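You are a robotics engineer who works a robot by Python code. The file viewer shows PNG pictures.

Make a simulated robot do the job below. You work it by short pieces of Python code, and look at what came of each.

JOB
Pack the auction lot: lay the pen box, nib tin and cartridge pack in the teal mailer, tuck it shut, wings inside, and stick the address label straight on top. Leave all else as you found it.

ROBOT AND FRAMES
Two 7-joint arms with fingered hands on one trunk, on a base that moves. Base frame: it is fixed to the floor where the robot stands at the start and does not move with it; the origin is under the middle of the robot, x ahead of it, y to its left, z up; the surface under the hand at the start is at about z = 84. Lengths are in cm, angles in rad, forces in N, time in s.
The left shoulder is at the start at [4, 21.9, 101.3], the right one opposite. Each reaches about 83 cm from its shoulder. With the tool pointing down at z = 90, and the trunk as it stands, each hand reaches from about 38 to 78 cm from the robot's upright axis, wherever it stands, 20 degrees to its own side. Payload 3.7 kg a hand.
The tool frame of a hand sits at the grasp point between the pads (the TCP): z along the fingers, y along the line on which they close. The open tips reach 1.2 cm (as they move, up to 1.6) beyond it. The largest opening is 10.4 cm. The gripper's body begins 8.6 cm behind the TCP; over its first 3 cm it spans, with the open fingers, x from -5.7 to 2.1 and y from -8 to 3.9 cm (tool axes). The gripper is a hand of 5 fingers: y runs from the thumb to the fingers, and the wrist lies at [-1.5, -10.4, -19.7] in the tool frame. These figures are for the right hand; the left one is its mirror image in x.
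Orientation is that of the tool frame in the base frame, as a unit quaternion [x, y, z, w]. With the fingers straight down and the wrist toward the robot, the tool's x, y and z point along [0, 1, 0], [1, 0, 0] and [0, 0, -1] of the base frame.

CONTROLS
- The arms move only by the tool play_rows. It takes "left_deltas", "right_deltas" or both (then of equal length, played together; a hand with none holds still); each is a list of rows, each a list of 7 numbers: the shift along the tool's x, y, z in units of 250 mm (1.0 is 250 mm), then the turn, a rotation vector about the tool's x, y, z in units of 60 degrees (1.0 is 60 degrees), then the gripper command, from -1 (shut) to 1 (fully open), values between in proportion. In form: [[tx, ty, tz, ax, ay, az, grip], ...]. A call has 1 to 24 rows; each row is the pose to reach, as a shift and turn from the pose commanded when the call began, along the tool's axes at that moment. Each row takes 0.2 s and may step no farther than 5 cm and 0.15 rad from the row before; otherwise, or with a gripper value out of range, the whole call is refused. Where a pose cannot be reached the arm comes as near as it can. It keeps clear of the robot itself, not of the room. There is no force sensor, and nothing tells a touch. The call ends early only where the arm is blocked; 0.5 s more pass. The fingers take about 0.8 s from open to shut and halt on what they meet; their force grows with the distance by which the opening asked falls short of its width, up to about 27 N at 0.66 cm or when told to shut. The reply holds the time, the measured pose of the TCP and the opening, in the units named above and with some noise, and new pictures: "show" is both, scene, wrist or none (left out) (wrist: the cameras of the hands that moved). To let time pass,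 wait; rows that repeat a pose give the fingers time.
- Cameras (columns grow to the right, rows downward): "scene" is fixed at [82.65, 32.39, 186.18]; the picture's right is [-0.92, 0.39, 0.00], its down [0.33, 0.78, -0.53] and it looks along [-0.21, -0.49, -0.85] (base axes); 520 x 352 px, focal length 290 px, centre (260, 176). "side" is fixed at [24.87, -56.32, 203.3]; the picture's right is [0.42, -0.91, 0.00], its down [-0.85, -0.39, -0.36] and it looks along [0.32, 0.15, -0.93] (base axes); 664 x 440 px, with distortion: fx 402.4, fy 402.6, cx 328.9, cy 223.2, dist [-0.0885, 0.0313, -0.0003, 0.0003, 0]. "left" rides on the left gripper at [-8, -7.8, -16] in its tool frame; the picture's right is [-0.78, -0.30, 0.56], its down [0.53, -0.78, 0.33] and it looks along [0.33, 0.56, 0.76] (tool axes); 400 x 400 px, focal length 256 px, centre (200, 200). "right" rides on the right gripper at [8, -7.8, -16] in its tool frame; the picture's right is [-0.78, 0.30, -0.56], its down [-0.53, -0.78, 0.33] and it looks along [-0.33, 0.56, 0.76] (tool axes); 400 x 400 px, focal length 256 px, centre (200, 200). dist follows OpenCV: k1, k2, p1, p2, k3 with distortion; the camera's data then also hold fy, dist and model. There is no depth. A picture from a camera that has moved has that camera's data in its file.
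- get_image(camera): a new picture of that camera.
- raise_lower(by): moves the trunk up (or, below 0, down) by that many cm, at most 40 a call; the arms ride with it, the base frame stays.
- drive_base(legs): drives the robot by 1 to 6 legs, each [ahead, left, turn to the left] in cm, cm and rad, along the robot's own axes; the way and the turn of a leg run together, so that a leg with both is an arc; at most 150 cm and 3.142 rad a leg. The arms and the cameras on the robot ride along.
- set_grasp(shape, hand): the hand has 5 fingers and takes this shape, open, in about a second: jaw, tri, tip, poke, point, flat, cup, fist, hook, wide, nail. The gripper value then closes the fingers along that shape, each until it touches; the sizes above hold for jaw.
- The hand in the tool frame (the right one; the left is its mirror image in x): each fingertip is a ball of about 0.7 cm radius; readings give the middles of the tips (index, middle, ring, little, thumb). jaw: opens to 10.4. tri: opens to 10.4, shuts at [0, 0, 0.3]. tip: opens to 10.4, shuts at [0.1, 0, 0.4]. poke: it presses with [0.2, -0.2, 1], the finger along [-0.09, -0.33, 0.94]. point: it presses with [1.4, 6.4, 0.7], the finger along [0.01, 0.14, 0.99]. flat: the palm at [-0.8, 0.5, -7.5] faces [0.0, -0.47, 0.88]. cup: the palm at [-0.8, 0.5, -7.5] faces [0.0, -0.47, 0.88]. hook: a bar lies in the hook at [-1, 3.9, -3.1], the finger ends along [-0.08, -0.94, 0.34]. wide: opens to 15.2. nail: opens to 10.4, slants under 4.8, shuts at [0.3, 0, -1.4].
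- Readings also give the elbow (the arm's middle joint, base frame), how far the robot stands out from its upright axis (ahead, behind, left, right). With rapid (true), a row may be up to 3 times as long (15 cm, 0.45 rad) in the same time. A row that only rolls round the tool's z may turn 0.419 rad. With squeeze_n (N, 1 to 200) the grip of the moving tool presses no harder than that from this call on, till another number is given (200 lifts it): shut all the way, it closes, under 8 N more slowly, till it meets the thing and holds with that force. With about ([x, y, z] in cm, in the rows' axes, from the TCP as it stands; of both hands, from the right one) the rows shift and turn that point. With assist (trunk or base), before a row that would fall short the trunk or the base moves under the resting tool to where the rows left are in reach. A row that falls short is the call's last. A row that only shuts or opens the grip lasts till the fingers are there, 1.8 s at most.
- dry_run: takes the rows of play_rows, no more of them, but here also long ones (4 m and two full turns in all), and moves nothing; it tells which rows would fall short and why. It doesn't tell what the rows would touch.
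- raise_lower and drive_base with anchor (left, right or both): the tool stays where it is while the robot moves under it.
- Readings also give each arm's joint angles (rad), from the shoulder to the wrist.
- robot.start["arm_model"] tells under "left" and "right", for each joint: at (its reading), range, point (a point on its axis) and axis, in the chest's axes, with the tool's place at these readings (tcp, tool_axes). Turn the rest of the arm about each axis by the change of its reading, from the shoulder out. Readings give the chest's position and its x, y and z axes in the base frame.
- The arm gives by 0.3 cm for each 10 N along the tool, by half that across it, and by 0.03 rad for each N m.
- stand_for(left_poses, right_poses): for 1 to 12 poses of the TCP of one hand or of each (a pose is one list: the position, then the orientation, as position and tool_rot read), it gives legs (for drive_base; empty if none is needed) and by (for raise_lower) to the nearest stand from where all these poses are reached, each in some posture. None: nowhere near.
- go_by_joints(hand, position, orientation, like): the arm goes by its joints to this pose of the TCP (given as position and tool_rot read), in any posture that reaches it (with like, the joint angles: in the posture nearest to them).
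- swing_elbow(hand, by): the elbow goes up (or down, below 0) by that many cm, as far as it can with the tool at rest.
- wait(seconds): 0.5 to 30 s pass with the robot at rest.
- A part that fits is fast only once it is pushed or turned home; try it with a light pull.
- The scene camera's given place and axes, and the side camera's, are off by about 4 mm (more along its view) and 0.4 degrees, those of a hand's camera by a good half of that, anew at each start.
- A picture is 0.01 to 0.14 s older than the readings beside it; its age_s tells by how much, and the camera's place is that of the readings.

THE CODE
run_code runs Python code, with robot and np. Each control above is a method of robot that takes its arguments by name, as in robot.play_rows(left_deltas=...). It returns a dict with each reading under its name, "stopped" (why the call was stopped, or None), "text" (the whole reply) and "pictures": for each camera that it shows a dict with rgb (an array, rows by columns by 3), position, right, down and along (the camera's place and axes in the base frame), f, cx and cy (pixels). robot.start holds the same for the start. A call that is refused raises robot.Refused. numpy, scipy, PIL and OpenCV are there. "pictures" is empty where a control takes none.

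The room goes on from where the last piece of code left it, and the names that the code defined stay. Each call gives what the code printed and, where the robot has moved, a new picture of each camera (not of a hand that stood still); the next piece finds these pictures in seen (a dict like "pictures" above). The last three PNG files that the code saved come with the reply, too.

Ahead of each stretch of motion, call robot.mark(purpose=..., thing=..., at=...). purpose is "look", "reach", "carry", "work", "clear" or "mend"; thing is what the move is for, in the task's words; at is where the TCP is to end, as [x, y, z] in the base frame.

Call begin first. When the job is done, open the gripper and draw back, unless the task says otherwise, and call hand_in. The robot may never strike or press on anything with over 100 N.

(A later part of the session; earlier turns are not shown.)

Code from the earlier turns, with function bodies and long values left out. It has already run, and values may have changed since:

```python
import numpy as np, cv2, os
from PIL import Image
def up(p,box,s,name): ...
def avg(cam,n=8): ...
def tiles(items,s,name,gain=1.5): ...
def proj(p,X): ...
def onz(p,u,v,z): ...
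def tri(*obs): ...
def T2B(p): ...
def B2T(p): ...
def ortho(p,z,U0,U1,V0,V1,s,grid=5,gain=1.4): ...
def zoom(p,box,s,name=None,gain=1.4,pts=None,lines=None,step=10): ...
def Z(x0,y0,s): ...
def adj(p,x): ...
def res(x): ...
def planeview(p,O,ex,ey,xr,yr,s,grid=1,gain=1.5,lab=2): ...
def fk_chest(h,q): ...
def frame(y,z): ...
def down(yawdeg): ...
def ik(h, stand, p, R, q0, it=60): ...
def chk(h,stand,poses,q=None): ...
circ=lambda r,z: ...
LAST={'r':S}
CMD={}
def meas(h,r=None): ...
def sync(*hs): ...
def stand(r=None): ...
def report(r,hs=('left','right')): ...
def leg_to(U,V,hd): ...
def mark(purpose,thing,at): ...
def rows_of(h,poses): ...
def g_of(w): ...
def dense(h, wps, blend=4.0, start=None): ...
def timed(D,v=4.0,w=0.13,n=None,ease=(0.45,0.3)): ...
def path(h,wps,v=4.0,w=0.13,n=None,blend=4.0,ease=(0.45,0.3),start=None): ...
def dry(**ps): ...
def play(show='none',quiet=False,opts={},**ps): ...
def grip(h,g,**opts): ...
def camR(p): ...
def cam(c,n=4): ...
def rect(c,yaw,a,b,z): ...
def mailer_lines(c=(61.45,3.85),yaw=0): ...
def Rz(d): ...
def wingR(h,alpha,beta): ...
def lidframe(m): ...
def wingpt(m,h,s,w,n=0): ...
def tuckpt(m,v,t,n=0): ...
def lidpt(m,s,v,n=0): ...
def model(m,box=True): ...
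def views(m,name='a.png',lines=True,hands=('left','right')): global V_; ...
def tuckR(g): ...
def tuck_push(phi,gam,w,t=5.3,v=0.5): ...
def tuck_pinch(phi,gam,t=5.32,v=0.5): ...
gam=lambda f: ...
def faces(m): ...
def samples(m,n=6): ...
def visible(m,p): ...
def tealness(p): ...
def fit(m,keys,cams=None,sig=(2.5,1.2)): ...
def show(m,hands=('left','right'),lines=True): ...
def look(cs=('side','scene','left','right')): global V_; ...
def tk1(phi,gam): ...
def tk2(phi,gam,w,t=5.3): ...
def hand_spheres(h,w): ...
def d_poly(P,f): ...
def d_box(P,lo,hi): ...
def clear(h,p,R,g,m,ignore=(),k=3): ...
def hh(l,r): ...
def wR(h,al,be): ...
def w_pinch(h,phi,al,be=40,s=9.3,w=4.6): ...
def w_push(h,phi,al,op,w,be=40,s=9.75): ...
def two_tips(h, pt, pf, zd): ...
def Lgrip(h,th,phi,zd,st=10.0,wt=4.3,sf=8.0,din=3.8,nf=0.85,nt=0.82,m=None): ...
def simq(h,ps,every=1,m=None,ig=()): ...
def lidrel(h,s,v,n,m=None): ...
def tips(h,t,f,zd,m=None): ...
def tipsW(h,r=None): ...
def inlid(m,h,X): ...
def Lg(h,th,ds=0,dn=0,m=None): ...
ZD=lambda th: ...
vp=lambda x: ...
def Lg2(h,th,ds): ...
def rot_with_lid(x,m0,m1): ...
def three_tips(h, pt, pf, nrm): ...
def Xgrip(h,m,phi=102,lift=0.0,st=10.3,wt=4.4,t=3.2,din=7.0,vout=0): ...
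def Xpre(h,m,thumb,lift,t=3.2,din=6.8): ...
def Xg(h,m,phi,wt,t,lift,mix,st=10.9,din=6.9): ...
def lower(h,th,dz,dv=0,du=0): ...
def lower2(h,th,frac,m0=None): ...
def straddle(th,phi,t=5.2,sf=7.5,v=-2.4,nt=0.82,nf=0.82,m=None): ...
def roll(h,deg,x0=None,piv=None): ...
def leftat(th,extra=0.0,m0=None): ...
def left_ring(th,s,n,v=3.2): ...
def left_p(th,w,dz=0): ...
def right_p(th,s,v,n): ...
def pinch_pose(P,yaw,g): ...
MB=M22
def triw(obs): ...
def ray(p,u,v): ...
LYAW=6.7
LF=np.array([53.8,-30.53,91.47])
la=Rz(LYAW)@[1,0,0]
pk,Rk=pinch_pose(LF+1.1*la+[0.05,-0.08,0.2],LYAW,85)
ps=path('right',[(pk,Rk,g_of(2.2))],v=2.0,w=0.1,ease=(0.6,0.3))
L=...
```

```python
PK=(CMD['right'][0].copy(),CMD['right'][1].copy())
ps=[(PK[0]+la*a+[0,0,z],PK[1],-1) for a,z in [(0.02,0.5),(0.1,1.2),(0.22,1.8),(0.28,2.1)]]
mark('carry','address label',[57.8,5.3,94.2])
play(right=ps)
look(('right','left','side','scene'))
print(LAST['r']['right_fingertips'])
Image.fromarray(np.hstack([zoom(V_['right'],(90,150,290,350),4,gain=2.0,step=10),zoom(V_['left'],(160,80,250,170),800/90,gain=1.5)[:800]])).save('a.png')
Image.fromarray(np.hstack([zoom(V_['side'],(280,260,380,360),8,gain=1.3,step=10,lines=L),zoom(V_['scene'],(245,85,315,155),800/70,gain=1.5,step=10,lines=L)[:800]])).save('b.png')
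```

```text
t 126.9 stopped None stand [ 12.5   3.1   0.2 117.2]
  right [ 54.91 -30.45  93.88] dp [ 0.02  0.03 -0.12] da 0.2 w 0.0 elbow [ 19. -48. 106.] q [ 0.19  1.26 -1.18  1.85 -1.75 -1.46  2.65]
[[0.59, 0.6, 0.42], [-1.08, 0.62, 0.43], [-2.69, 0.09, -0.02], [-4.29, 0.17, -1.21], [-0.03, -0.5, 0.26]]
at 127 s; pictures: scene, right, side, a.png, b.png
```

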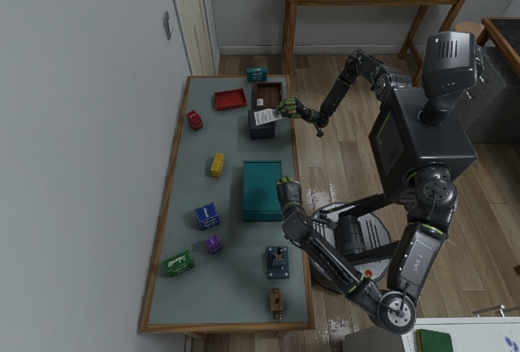

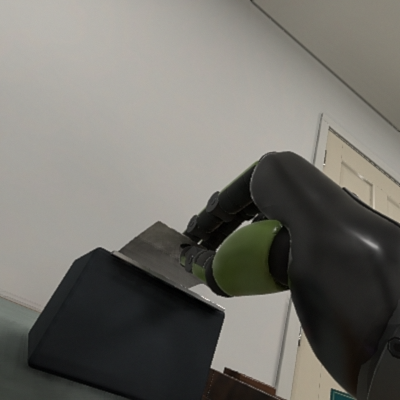

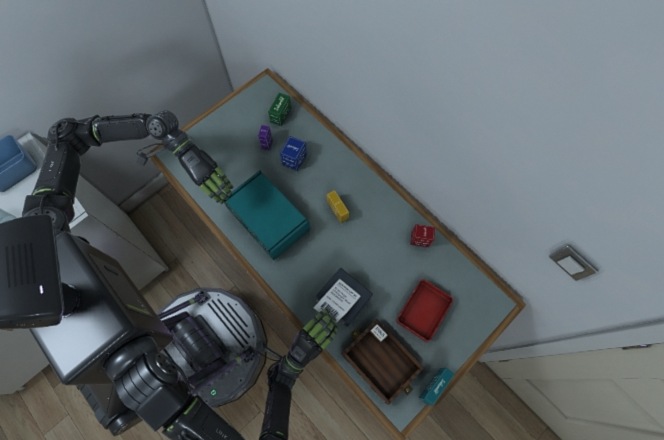

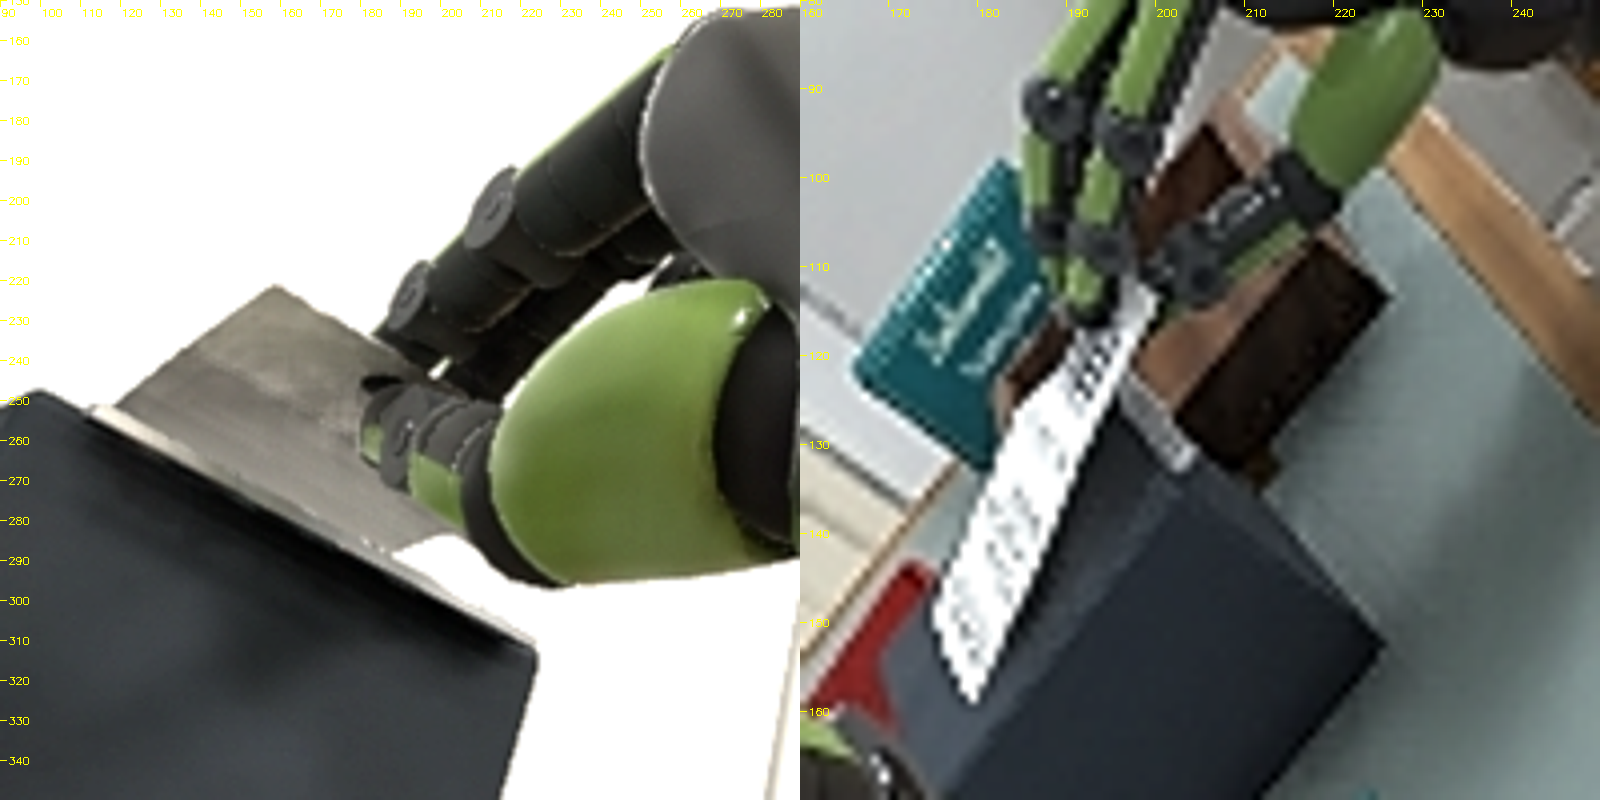

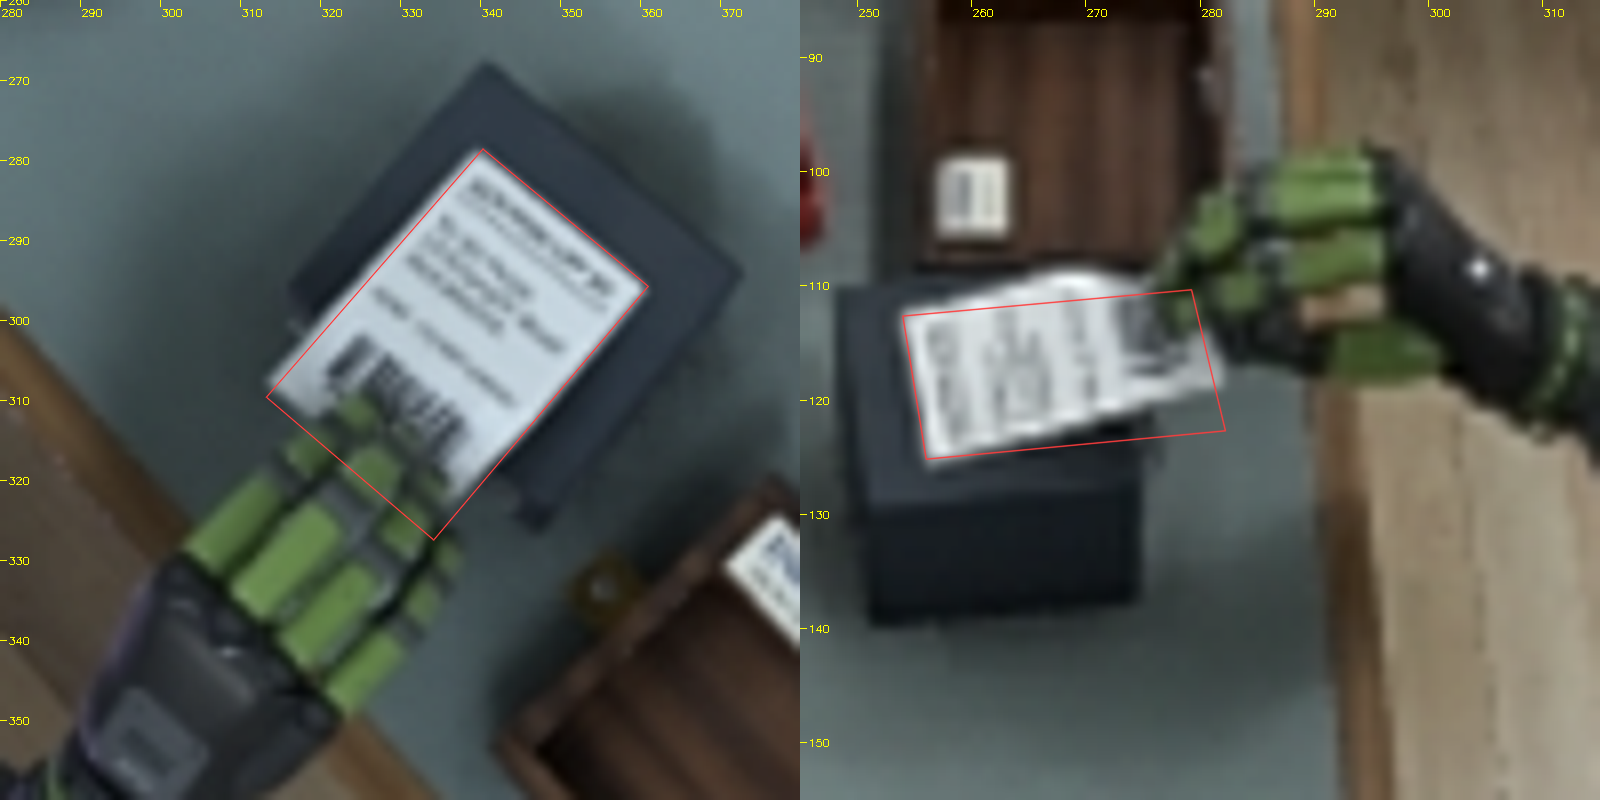

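```python
ps=[(PK[0]+la*a+[0,0,z],PK[1],-1) for a,z in [(0.45,2.8),(0.7,3.9),(0.85,5.1),(0.9,6.0),(0.9,6.4)]]
play(right=ps)
look(('right','left','side','scene'))
print(LAST['r']['right_fingertips'])
Image.fromarray(np.hstack([zoom(V_['right'],(60,150,310,400),3.2,gain=2.0,step=10),zoom(V_['left'],(140,70,240,170),8,gain=1.5)[:800]])).save('a.png')
Image.fromarray(np.hstack([zoom(V_['side'],(280,260,380,360),8,gain=1.3,step=10,lines=L),zoom(V_['scene'],(245,85,315,155),800/70,gain=1.5,step=10,lines=L)[:800]])).save('b.png')
```

```text
t 129.0 stopped None stand [ 12.5   3.1   0.2 117.2]
  right [ 55.66 -30.4   98.48] dp [0.15 0.01 0.18] da 0.2 w 0.0 elbow [ 19. -50. 110.] q [ 0.22  1.36 -1.14  1.98 -1.68 -1.4   2.61]
[[0.59, 0.6, 0.42], [-1.02, 0.52, 0.36], [-2.69, 0.09, -0.02], [-4.29, 0.17, -1.21], [-0.03, -0.5, 0.26]]
at 129 s; pictures: scene, right, side, a.png, b.png
```

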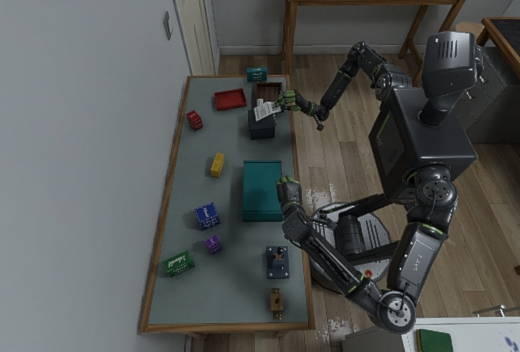

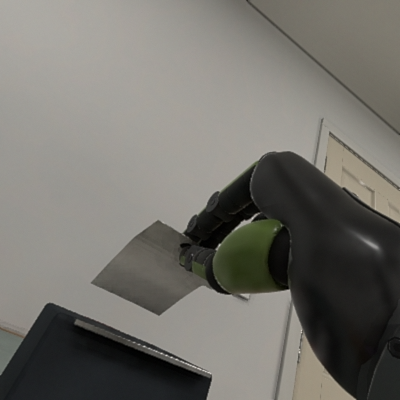

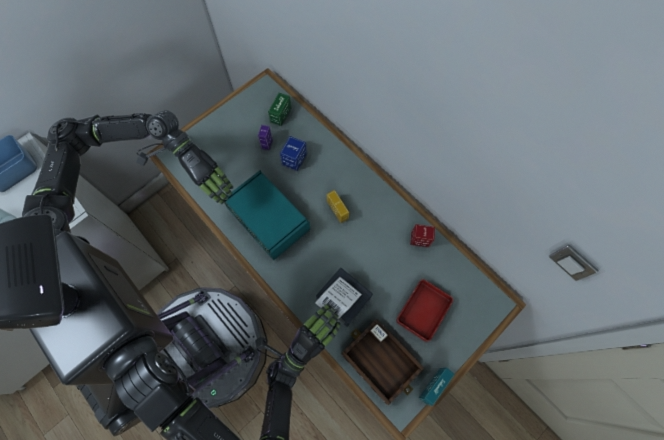

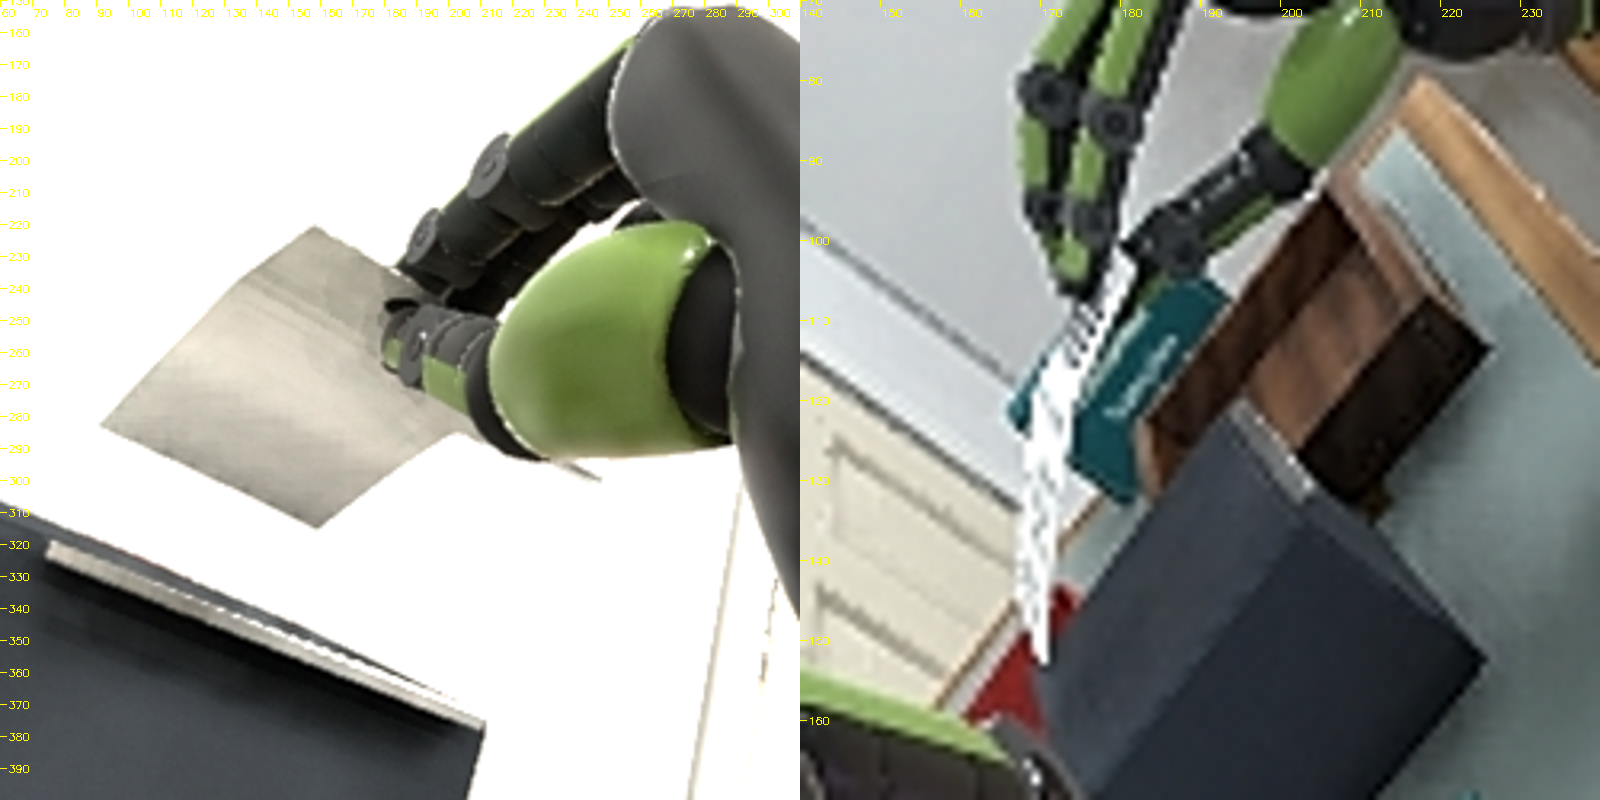

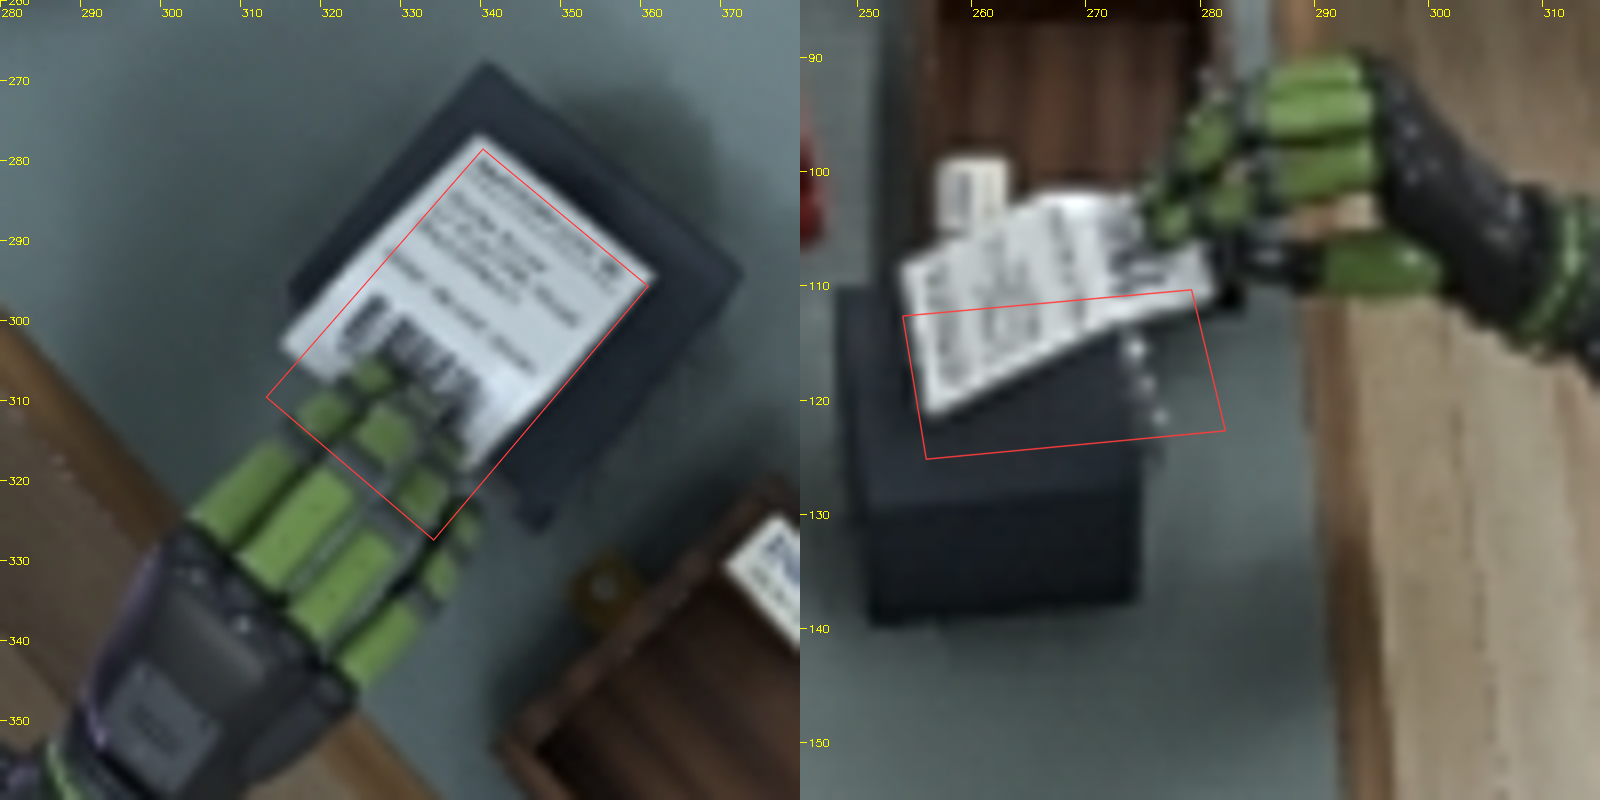

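```python
obs={'BL':dict(right=(91,283),left=(170.6,153),side=(339.8,276.5),scene=(256,121.7)),'BR':dict(right=(158.7,315),side=(362.3,294),scene=(253.8,108.3)),'FL':dict(right=(158,220.5),left=(182.3,103.3),side=(314.5,303),scene=(281.5,111))}
pm,Rm=meas('right'); CO={}
for k,o in obs.items():
    X,e=triw(o); CO[k]=X; print(k,X.round(2),e,'tool',(Rm.T@(X-pm)).round(2))
# FR: on the right camera's ray, 7.6 from FL
o,d=ray(V_['right'],248,300); o2=B2T(o); d2=B2T(o+d)-o2
ts=np.linspace(10,30,2001); X=o2+ts[:,None]*d2; e=np.abs(np.linalg.norm(X-CO['FL'],axis=1)-7.6); 
for i in np.where((e[1:-1]<e[:-2])&(e[1:-1]<e[2:]))[0]+1: print('FR',X[i].round(2),e[i].round(2),(Rm.T@(X[i]-pm)).round(2))
d=CO['BL']-CO['BR']; print('far edge',np.linalg.norm(d),np.degrees(np.arctan2(-d[0],d[1])),'roll',np.degrees(np.arcsin(d[2]/np.linalg.norm(d))))
d=CO['BL']-CO['FL']; print('left edge',np.linalg.norm(d),np.degrees(np.arctan2(d[1],d[0])))
print(pm,np.degrees(np.arctan2(Rm[1,2],Rm[0,2])))
```

```text
BL [ 64.74 -25.48  94.15] [ 0.09 -0.25  0.34  0.26  0.19  0.02  0.04 -0.41] tool [ 3.83 -3.45  9.93]
BR [ 65.8  -32.94  94.04] [ 0.06  0.01 -0.1  -0.08 -0.08  0.09] tool [-3.7  -3.54 10.14]
FL [ 54.44 -26.86  98.54] [ 0.08 -0.24  0.29  0.02  0.34 -0.11 -0.42 -0.08] tool [ 3.66 -0.01 -0.8 ]
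FR [ 50.08 -32.19  95.33] 0.0 [-1.13 -3.66 -5.44]
FR [ 52.32 -33.67  95.92] 0.0 [-2.86 -2.88 -3.46]
far edge 7.53755565177001 8.145278092606542 roll 0.82972051871599
left edge 11.276321846232696 7.643738444690384
[ 55.66 -30.4   98.48] 6.679405760445625
at 129 s; pictures: none, as the robot has not moved
```

```python
FAR_T=np.array([0.06,-3.5,10.03])       # far edge's middle in the tool frame
def lid_xy(a,v,z): return np.array([MB['U'],MB['V'],0])+Rz(MB['yaw'])@[a,v,0]+[0,0,z]
A_FAR=0.15+5.78
Rpl=Rz(MB['yaw']-0.9)@tuckR(84)
hov=lid_xy(A_FAR,0,93.0)-Rpl@FAR_T
print(hov)
psR=path('right',[([56.5,-20,99.0],Rz(4)@tuckR(85),None),([58.4,-3,98.6],Rpl,None),(hov,Rpl,None)],v=3.6,w=0.12,blend=5,ease=(0.3,0.2))
RL=Rz(MB['yaw'])@frame([0,-1,0],[0,-0.02,-1])
psL=path('left',[([60,14.5,101.0],None,None),(lid_xy(3.9,3.5,99.8),RL,g_of(4.4))],n=len(psR),blend=5)
psL=path('left',[(lid_xy(3.9,3.5,99.8),RL,g_of(4.4))],n=len(psR)-3)
psL=psL+[psL[-1]]*3
simq('right',psR,every=2); simq('left',psL,every=3)
print([round(hh(l,r),1) for l,r in zip(psL,psR)], min(vp(l) for l in psL))
print(dry(left=psL,right=psR))
```

```text
[58.79  5.46 97.53]
0 [ 55.6 -29.3  98.4] q [ 0.2  1.3 -1.1  2.  -1.7 -1.4  2.6] e 0.0/0 ext 36 elb [ 19. -49. 108.] thumb/label 3.3 thumb/disp 4.8
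2 [ 56.1 -23.7  98.8] q [ 0.2  1.2 -1.1  2.1 -1.6 -1.3  2.3] e 0.0/0 ext 34 elb [ 21. -47. 105.] thumb/label 3.8 thumb/disp 4.9
4 [ 56.9 -16.8  98.9] q [ 0.3  1.  -1.1  2.1 -1.6 -1.3  2.1] e 0.0/0 ext 34 elb [ 23. -44.  99.] wrist/table 6.9 thumb/disp 7.6
6 [ 57.6 -10.   98.8] q [ 0.3  0.7 -1.2  2.1 -1.6 -1.3  1.8] e 0.0/0 ext 35 elb [ 25. -38.  94.] thumb/wallR 4.4 thumb/wallF 4.6
8 [58.3 -3.1 98.5] q [ 0.3  0.5 -1.2  2.  -1.6 -1.3  1.7] e 0.0/0 ext 37 elb [ 27. -31.  90.] thumb/wallF 3.0 thumb/lid 3.2
10 [58.7  3.1 97.8] q [ 0.4  0.3 -1.2  1.8 -1.7 -1.3  1.6] e 0.0/0 ext 41 elb [ 28. -26.  89.] thumb/wallF 2.3 thumb/flap 2.5
12 [58.8  5.5 97.5] q [ 0.4  0.2 -1.2  1.7 -1.7 -1.3  1.6] e 0.0/0 ext 42 elb [ 28. -23.  88.] thumb/wallF 2.0 thumb/flap 2.2
0 [ 55.   15.4 100.5] q [ 1.1  1.  -1.1  1.9  2.1 -1.  -1. ] e 0.0/0 ext 39 elb [ 33.  51. 110.] thumb_tip/wallL 6.6 thumb_tip/wallF 6.8
3 [ 59.3  12.9 100.3] q [ 1.3  0.8 -1.1  1.7  1.9 -1.1 -0.9] e 0.0/0 ext 43 elb [ 39.  47. 111.] thumb_tip/wallL 6.5 thumb_tip/wingL 6.7
6 [ 63.7  10.4 100. ] q [ 1.4  0.6 -1.2  1.4  1.9 -1.3 -0.8] e 0.0/0 ext 49 elb [ 43.  41. 112.] thumb_tip/lid 6.9 thumb_tip/wallL 7.0
9 [66.4  8.8 99.8] q [ 1.4  0.5 -1.2  1.2  1.8 -1.3 -0.9] e 0.0/0 ext 52 elb [ 45.  37. 114.] thumb_tip/lid 6.9 index_tip/lid 7.0
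12 [66.4  8.8 99.8] q [ 1.4  0.5 -1.2  1.2  1.8 -1.3 -0.9] e 0.0/0 ext 52 elb [ 45.  37. 114.] thumb_tip/lid 6.9 index_tip/lid 7.0
[np.float64(36.2), np.float64(34.0), np.float64(30.9), np.float64(27.1), np.float64(23.0), np.float64(18.9), np.float64(15.0), np.float64(11.4), np.float64(8.7), np.float64(6.7), np.float64(5.7), np.float64(5.3), np.float64(5.2)] 9.301649563756209
13 rows; every row is in reach
True
at 129 s; pictures: scene, side
```

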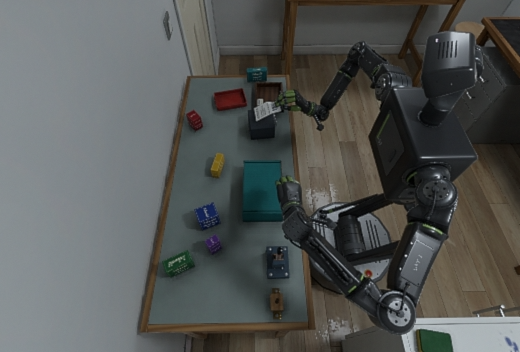

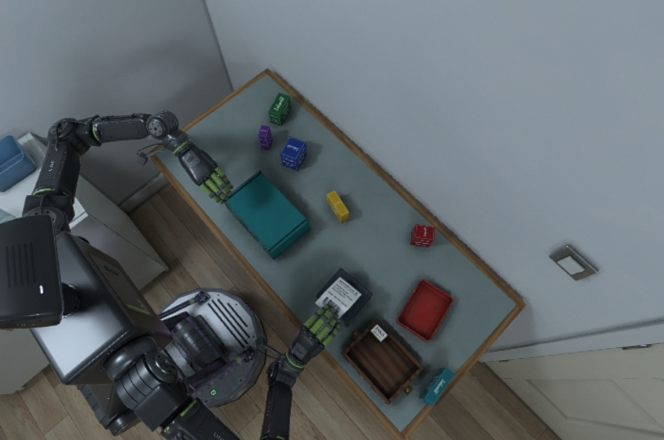

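```python
hov=lid_xy(A_FAR,0,93.4)-Rpl@FAR_T
psR=path('right',[([56.5,-20,99.1],Rz(4)@tuckR(85),None),([58.4,-3,98.8],Rpl,None),(hov,Rpl,None)],v=3.6,w=0.12,blend=5,ease=(0.3,0.2))
psL=path('left',[(lid_xy(3.9,5.0,100.2),RL,g_of(4.4))],n=len(psR)-2); psL=psL+[psL[-1]]*2
mark('carry','address label',hov)
play(left=psL,right=psR)
look()
def labrect(z=91.82): return T2B(np.array([lid_xy(a,v,z) for a,v in [(A_FAR,3.78),(A_FAR,-3.78),(A_FAR-11.55,-3.78),(A_FAR-11.55,3.78),(A_FAR,3.78)]]))
pm,Rm=meas('right'); pred=T2B(pm+np.array([[3.66,0,-0.8],[3.83,-3.45,9.93],[-3.7,-3.54,10.14]])@Rm.T)
L=[labrect(),pred,rect((MB['U'],MB['V']),MB['yaw'],14.8,23.1,91.8)]
a=zoom(V_['side'],(215,155,325,265),7,gain=1.5,lines=L,step=10); b=zoom(V_['scene'],(230,145,310,225),770/80,gain=1.7,lines=L,step=10); n=min(len(a),len(b))
Image.fromarray(np.hstack([a[:n],b[:n]])).save('a.png')
Image.fromarray(np.hstack([zoom(V_[c],(0,0,400,400),2.2,gain=1.4,lines=L,step=20) for c in ('left','right')])).save('b.png')
```

```text
t 132.6 stopped None stand [ 12.7   3.2   0.2 117.3]
  left [ 66.41  10.08 100.13] dp [-0.01 -0.21 -0.07] da 0.3 w 4.37 elbow [ 45.  39. 114.] q [ 1.43  0.49 -1.23  1.26  1.86 -1.35 -0.86]
  right [58.68  5.48 97.98] dp [-0.11  0.03  0.05] da 0.4 w 0.0 elbow [ 29. -23.  89.] q [ 0.39  0.22 -1.26  1.77 -1.68 -1.3   1.62]
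at 133 s; pictures: scene, right, left, side, a.png, b.png
```

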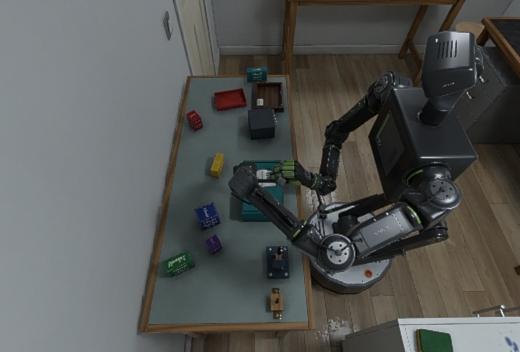

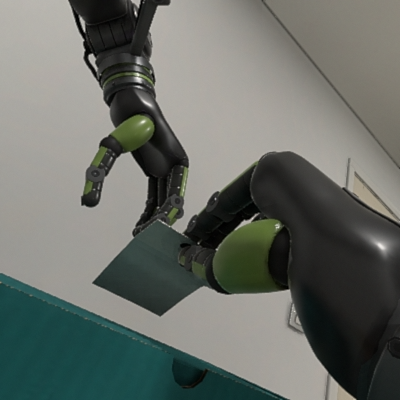

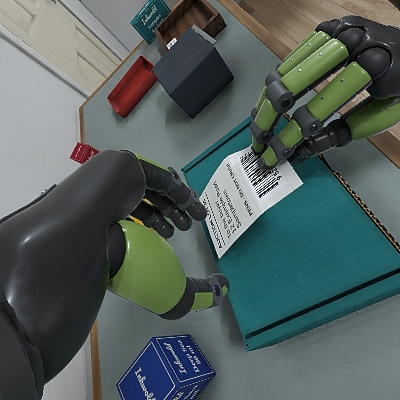

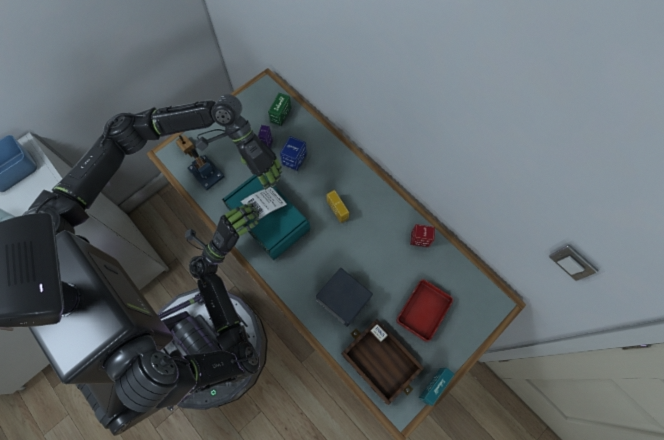

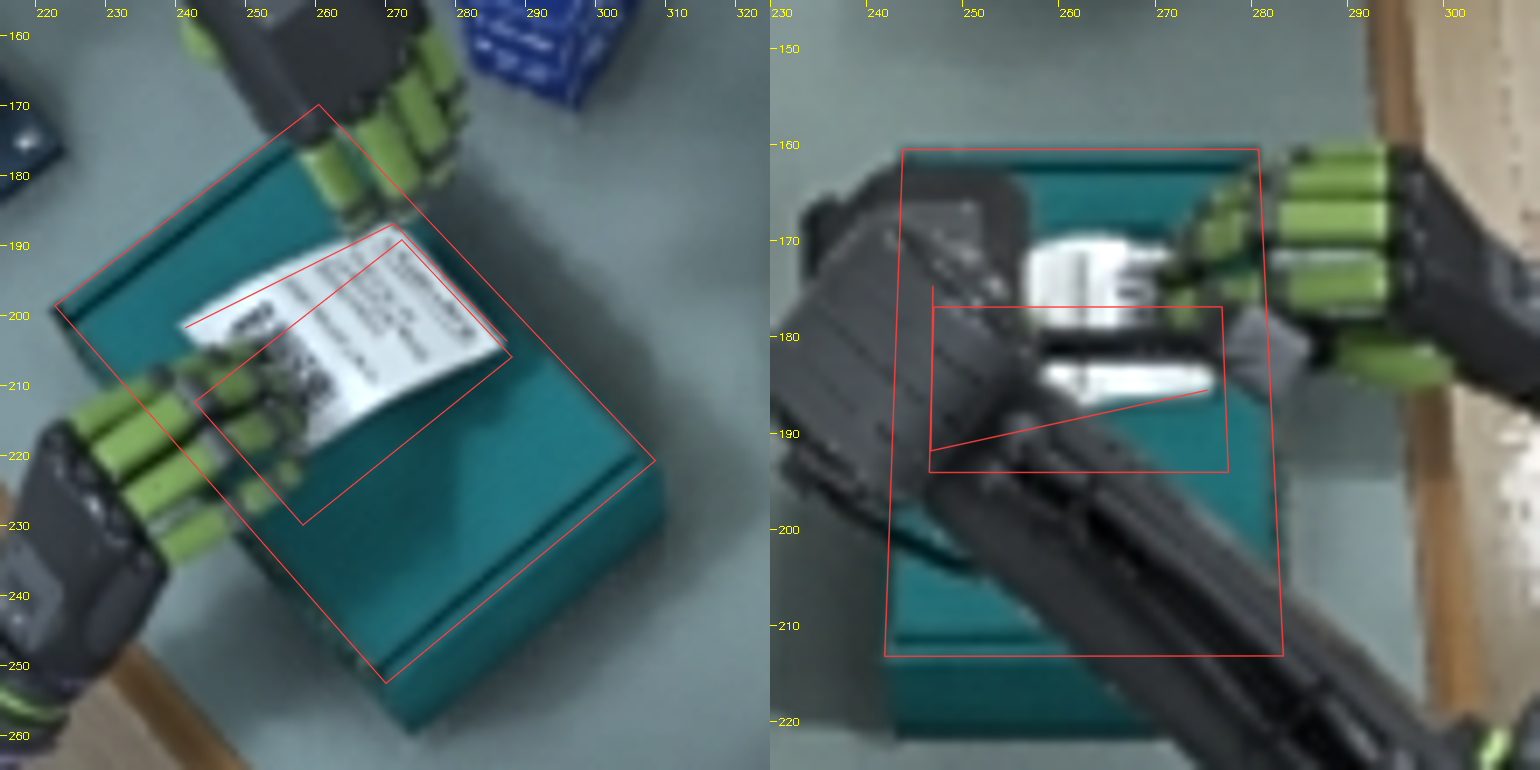

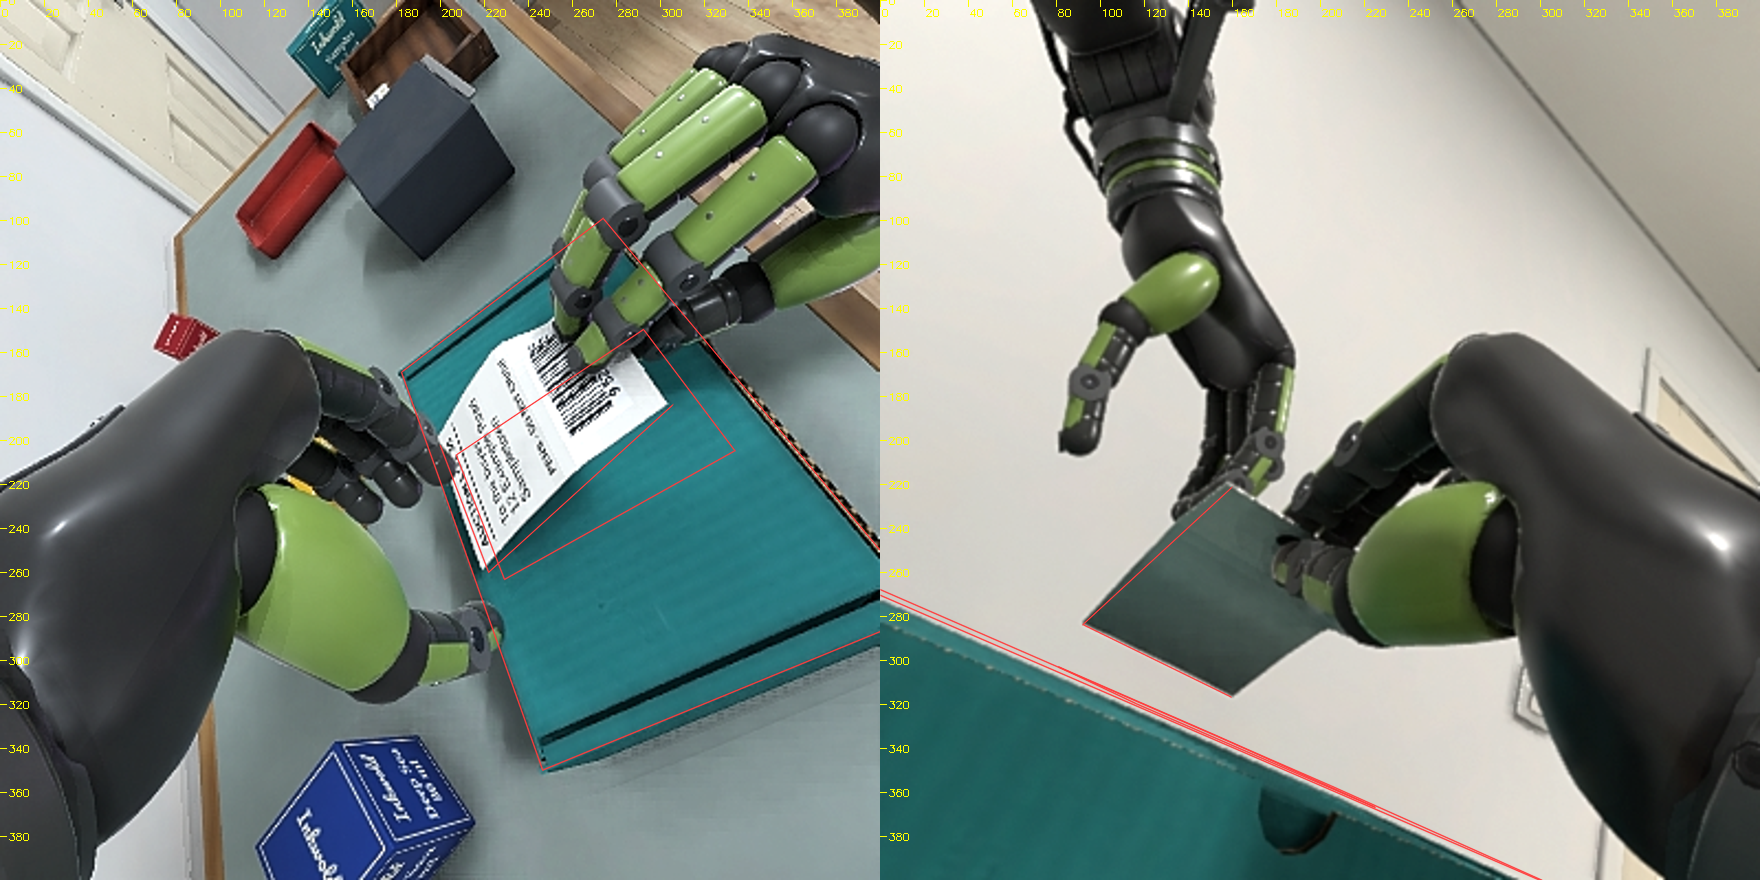

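```python
p0=CMD['right'][0]
psR=[(p0+[du,0,dz],Rpl,-1) for du,dz in [(0.03,-0.4),(0.08,-1.1),(0.1,-1.65),(0.03,-2.1),(-0.03,-2.4),(-0.03,-2.45),(-0.03,-2.45),(-0.03,-2.45),(-0.03,-2.45)]]
gL=g_of(4.4)
psL=[(lid_xy(a,v+0.15,z),RL,gL) for a,v,z in [(3.95,4.3,99.8),(4.05,2.8,99.0),(4.15,1.3,97.8),(4.2,0.3,96.3),(4.2,0,94.9),(4.2,0,93.8),(4.2,0,93.1),(4.2,0,92.7),(4.2,0,92.5)]]
print([round(hh(l,r),1) for l,r in zip(psL,psR)], clear('right',*psR[-1],MB), clear('left',*psL[-1],MB,k=4))
if dry(left=psL,right=psR):
    mark('work','address label: press its far end onto the lid',psL[-1][0])
    play(left=psL,right=psR)
    look()
    print(np.round(tipsW('left'),2)); print(LAST['r']['left_fingertips'])
    L=[labrect(91.72)]
    a=zoom(V_['side'],(215,155,325,265),7,gain=1.5,lines=L,step=10); b=zoom(V_['scene'],(230,145,310,225),770/80,gain=1.7,lines=L,step=10); n=min(len(a),len(b))
    Image.fromarray(np.hstack([a[:n],b[:n]])).save('a.png')
    Image.fromarray(np.hstack([zoom(V_['left'],(140,80,400,340),3.3,gain=1.3,lines=L,step=20),zoom(V_['right'],(40,120,300,380),3.3,gain=1.6,step=20)])).save('b.png')
```

```text
[np.float64(5.3), np.float64(5.3), np.float64(5.3), np.float64(5.6), np.float64(5.7), np.float64(5.6), np.float64(5.5), np.float64(5.4), np.float64(5.4)] thumb/wallF 0.3 thumb/lid 0.5 thumb/flap 0.5 thumb_tip/lid -0.4 index_tip/lid -0.3 middle_tip/lid -0.3 ring_tip/lid 0.0
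9 rows; every row is in reach
t 134.9 stopped None stand [ 12.7   3.2   0.2 117.3]
  left [66.62  5.28 92.9 ] dp [-0.05 -0.17  0.4 ] da 0.0 w 4.43 elbow [ 46.  35. 111.] q [ 1.33  0.37 -1.3   1.19  1.79 -1.2  -0.89]
  right [58.74  5.24 95.45] dp [-0.03 -0.22 -0.03] da 0.1 w 0.0 elbow [ 29. -24.  88.] q [ 0.38  0.22 -1.28  1.7  -1.7  -1.32  1.69]
[[65.94  2.35 92.7 ]
 [67.69  2.37 92.49]
 [69.26  2.27 92.85]
 [70.84  2.09 94.18]
 [66.6   8.35 92.5 ]]
[[-0.65, 2.93, 0.26], [1.1, 2.89, 0.47], [2.67, 2.98, 0.11], [4.25, 3.17, -1.22], [-0.05, -3.08, 0.34]]
at 135 s; pictures: scene, right, left, side, a.png, b.png
```

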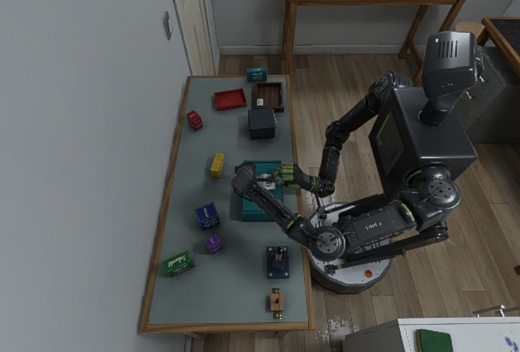

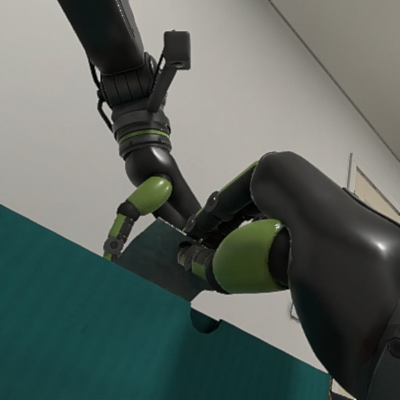

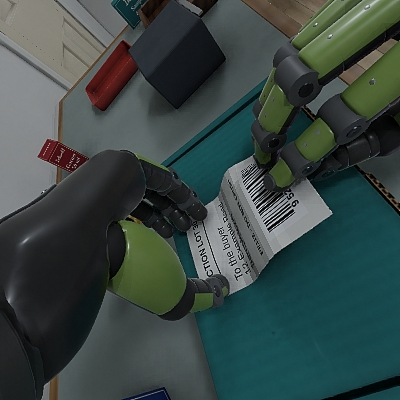

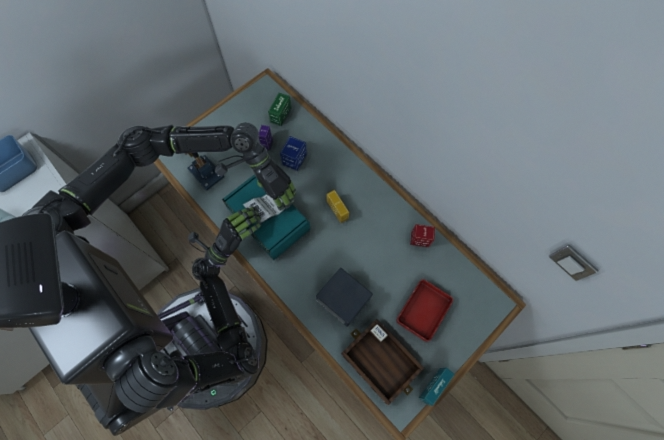

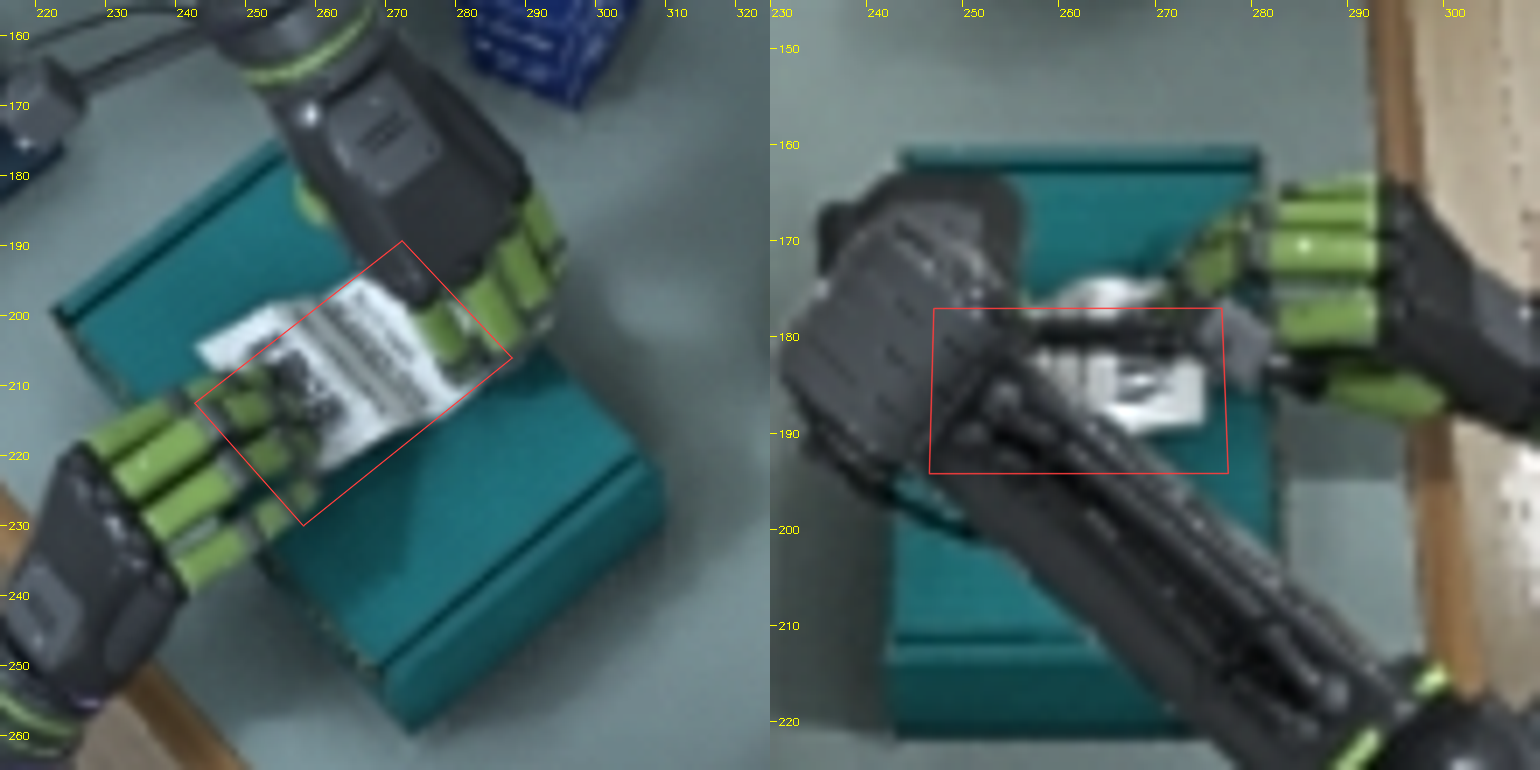

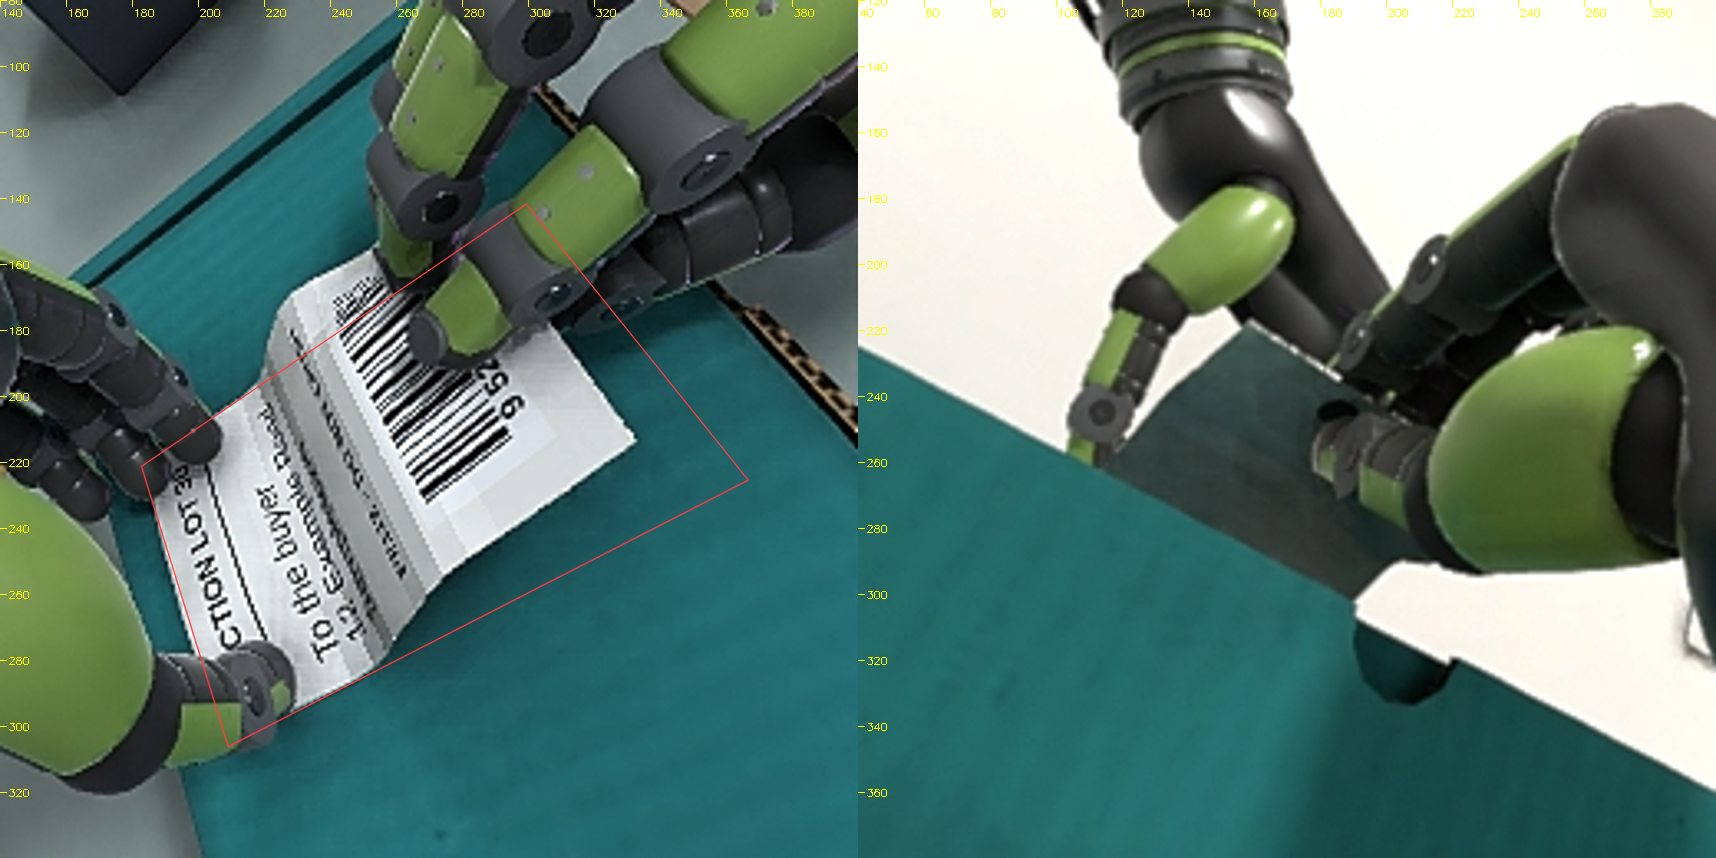

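```python
def onplane(p,uv,O,n):
    o,d=ray(p,*uv); o2=B2T(o); d2=B2T(o+d)-o2; return o2+d2*((np.array(O)-o2)@n)/(d2@n)
def av(X): return np.r_[(Rz(MB['yaw']).T@(X-[MB['U'],MB['V'],0]))[:2],X[2]]
ev=Rz(MB['yaw'])@[0,1,0]
zoom(V_['left'],(170,150,350,320),5.5,'a.png',gain=1.3,step=10)
for uv in [(229,294.5),(252,283),(259,274),(267,262),(274,254),(300,236),(332.5,212.5)]:
    print(uv,av(onplane(V_['left'],uv,lid_xy(0,3.72,0),ev)).round(2))
for uv in [(229,294.5),(252,283),(198,273),(186,231),(207,202),(219,194)]:
    print('flat',uv,av(onplane(V_['left'],uv,[0,0,91.8],np.array([0,0,1.]))).round(2))
print(av(meas('right')[0]+meas('right')[1]@[0,0,0.33]))
```

```text
(229, 294.5) [ 4.07  3.72 91.8 ]
(252, 283) [ 2.19  3.72 91.73]
(259, 274) [ 1.13  3.72 92.82]
(267, 262) [-0.03  3.72 94.18]
(274, 254) [-0.75  3.72 94.83]
(300, 236) [-2.49  3.72 95.37]
(332.5, 212.5) [-4.38  3.72 96.06]
flat (229, 294.5) [ 4.07  3.72 91.8 ]
flat (252, 283) [ 2.17  3.74 91.8 ]
flat (198, 273) [ 5.95  1.2  91.8 ]
flat (186, 231) [ 5.86 -2.66 91.8 ]
flat (207, 202) [ 3.04 -3.95 91.8 ]
flat (219, 194) [ 1.76 -3.93 91.8 ]
[-3.4  -0.13 95.42]
at 135 s; pictures: a.png
```

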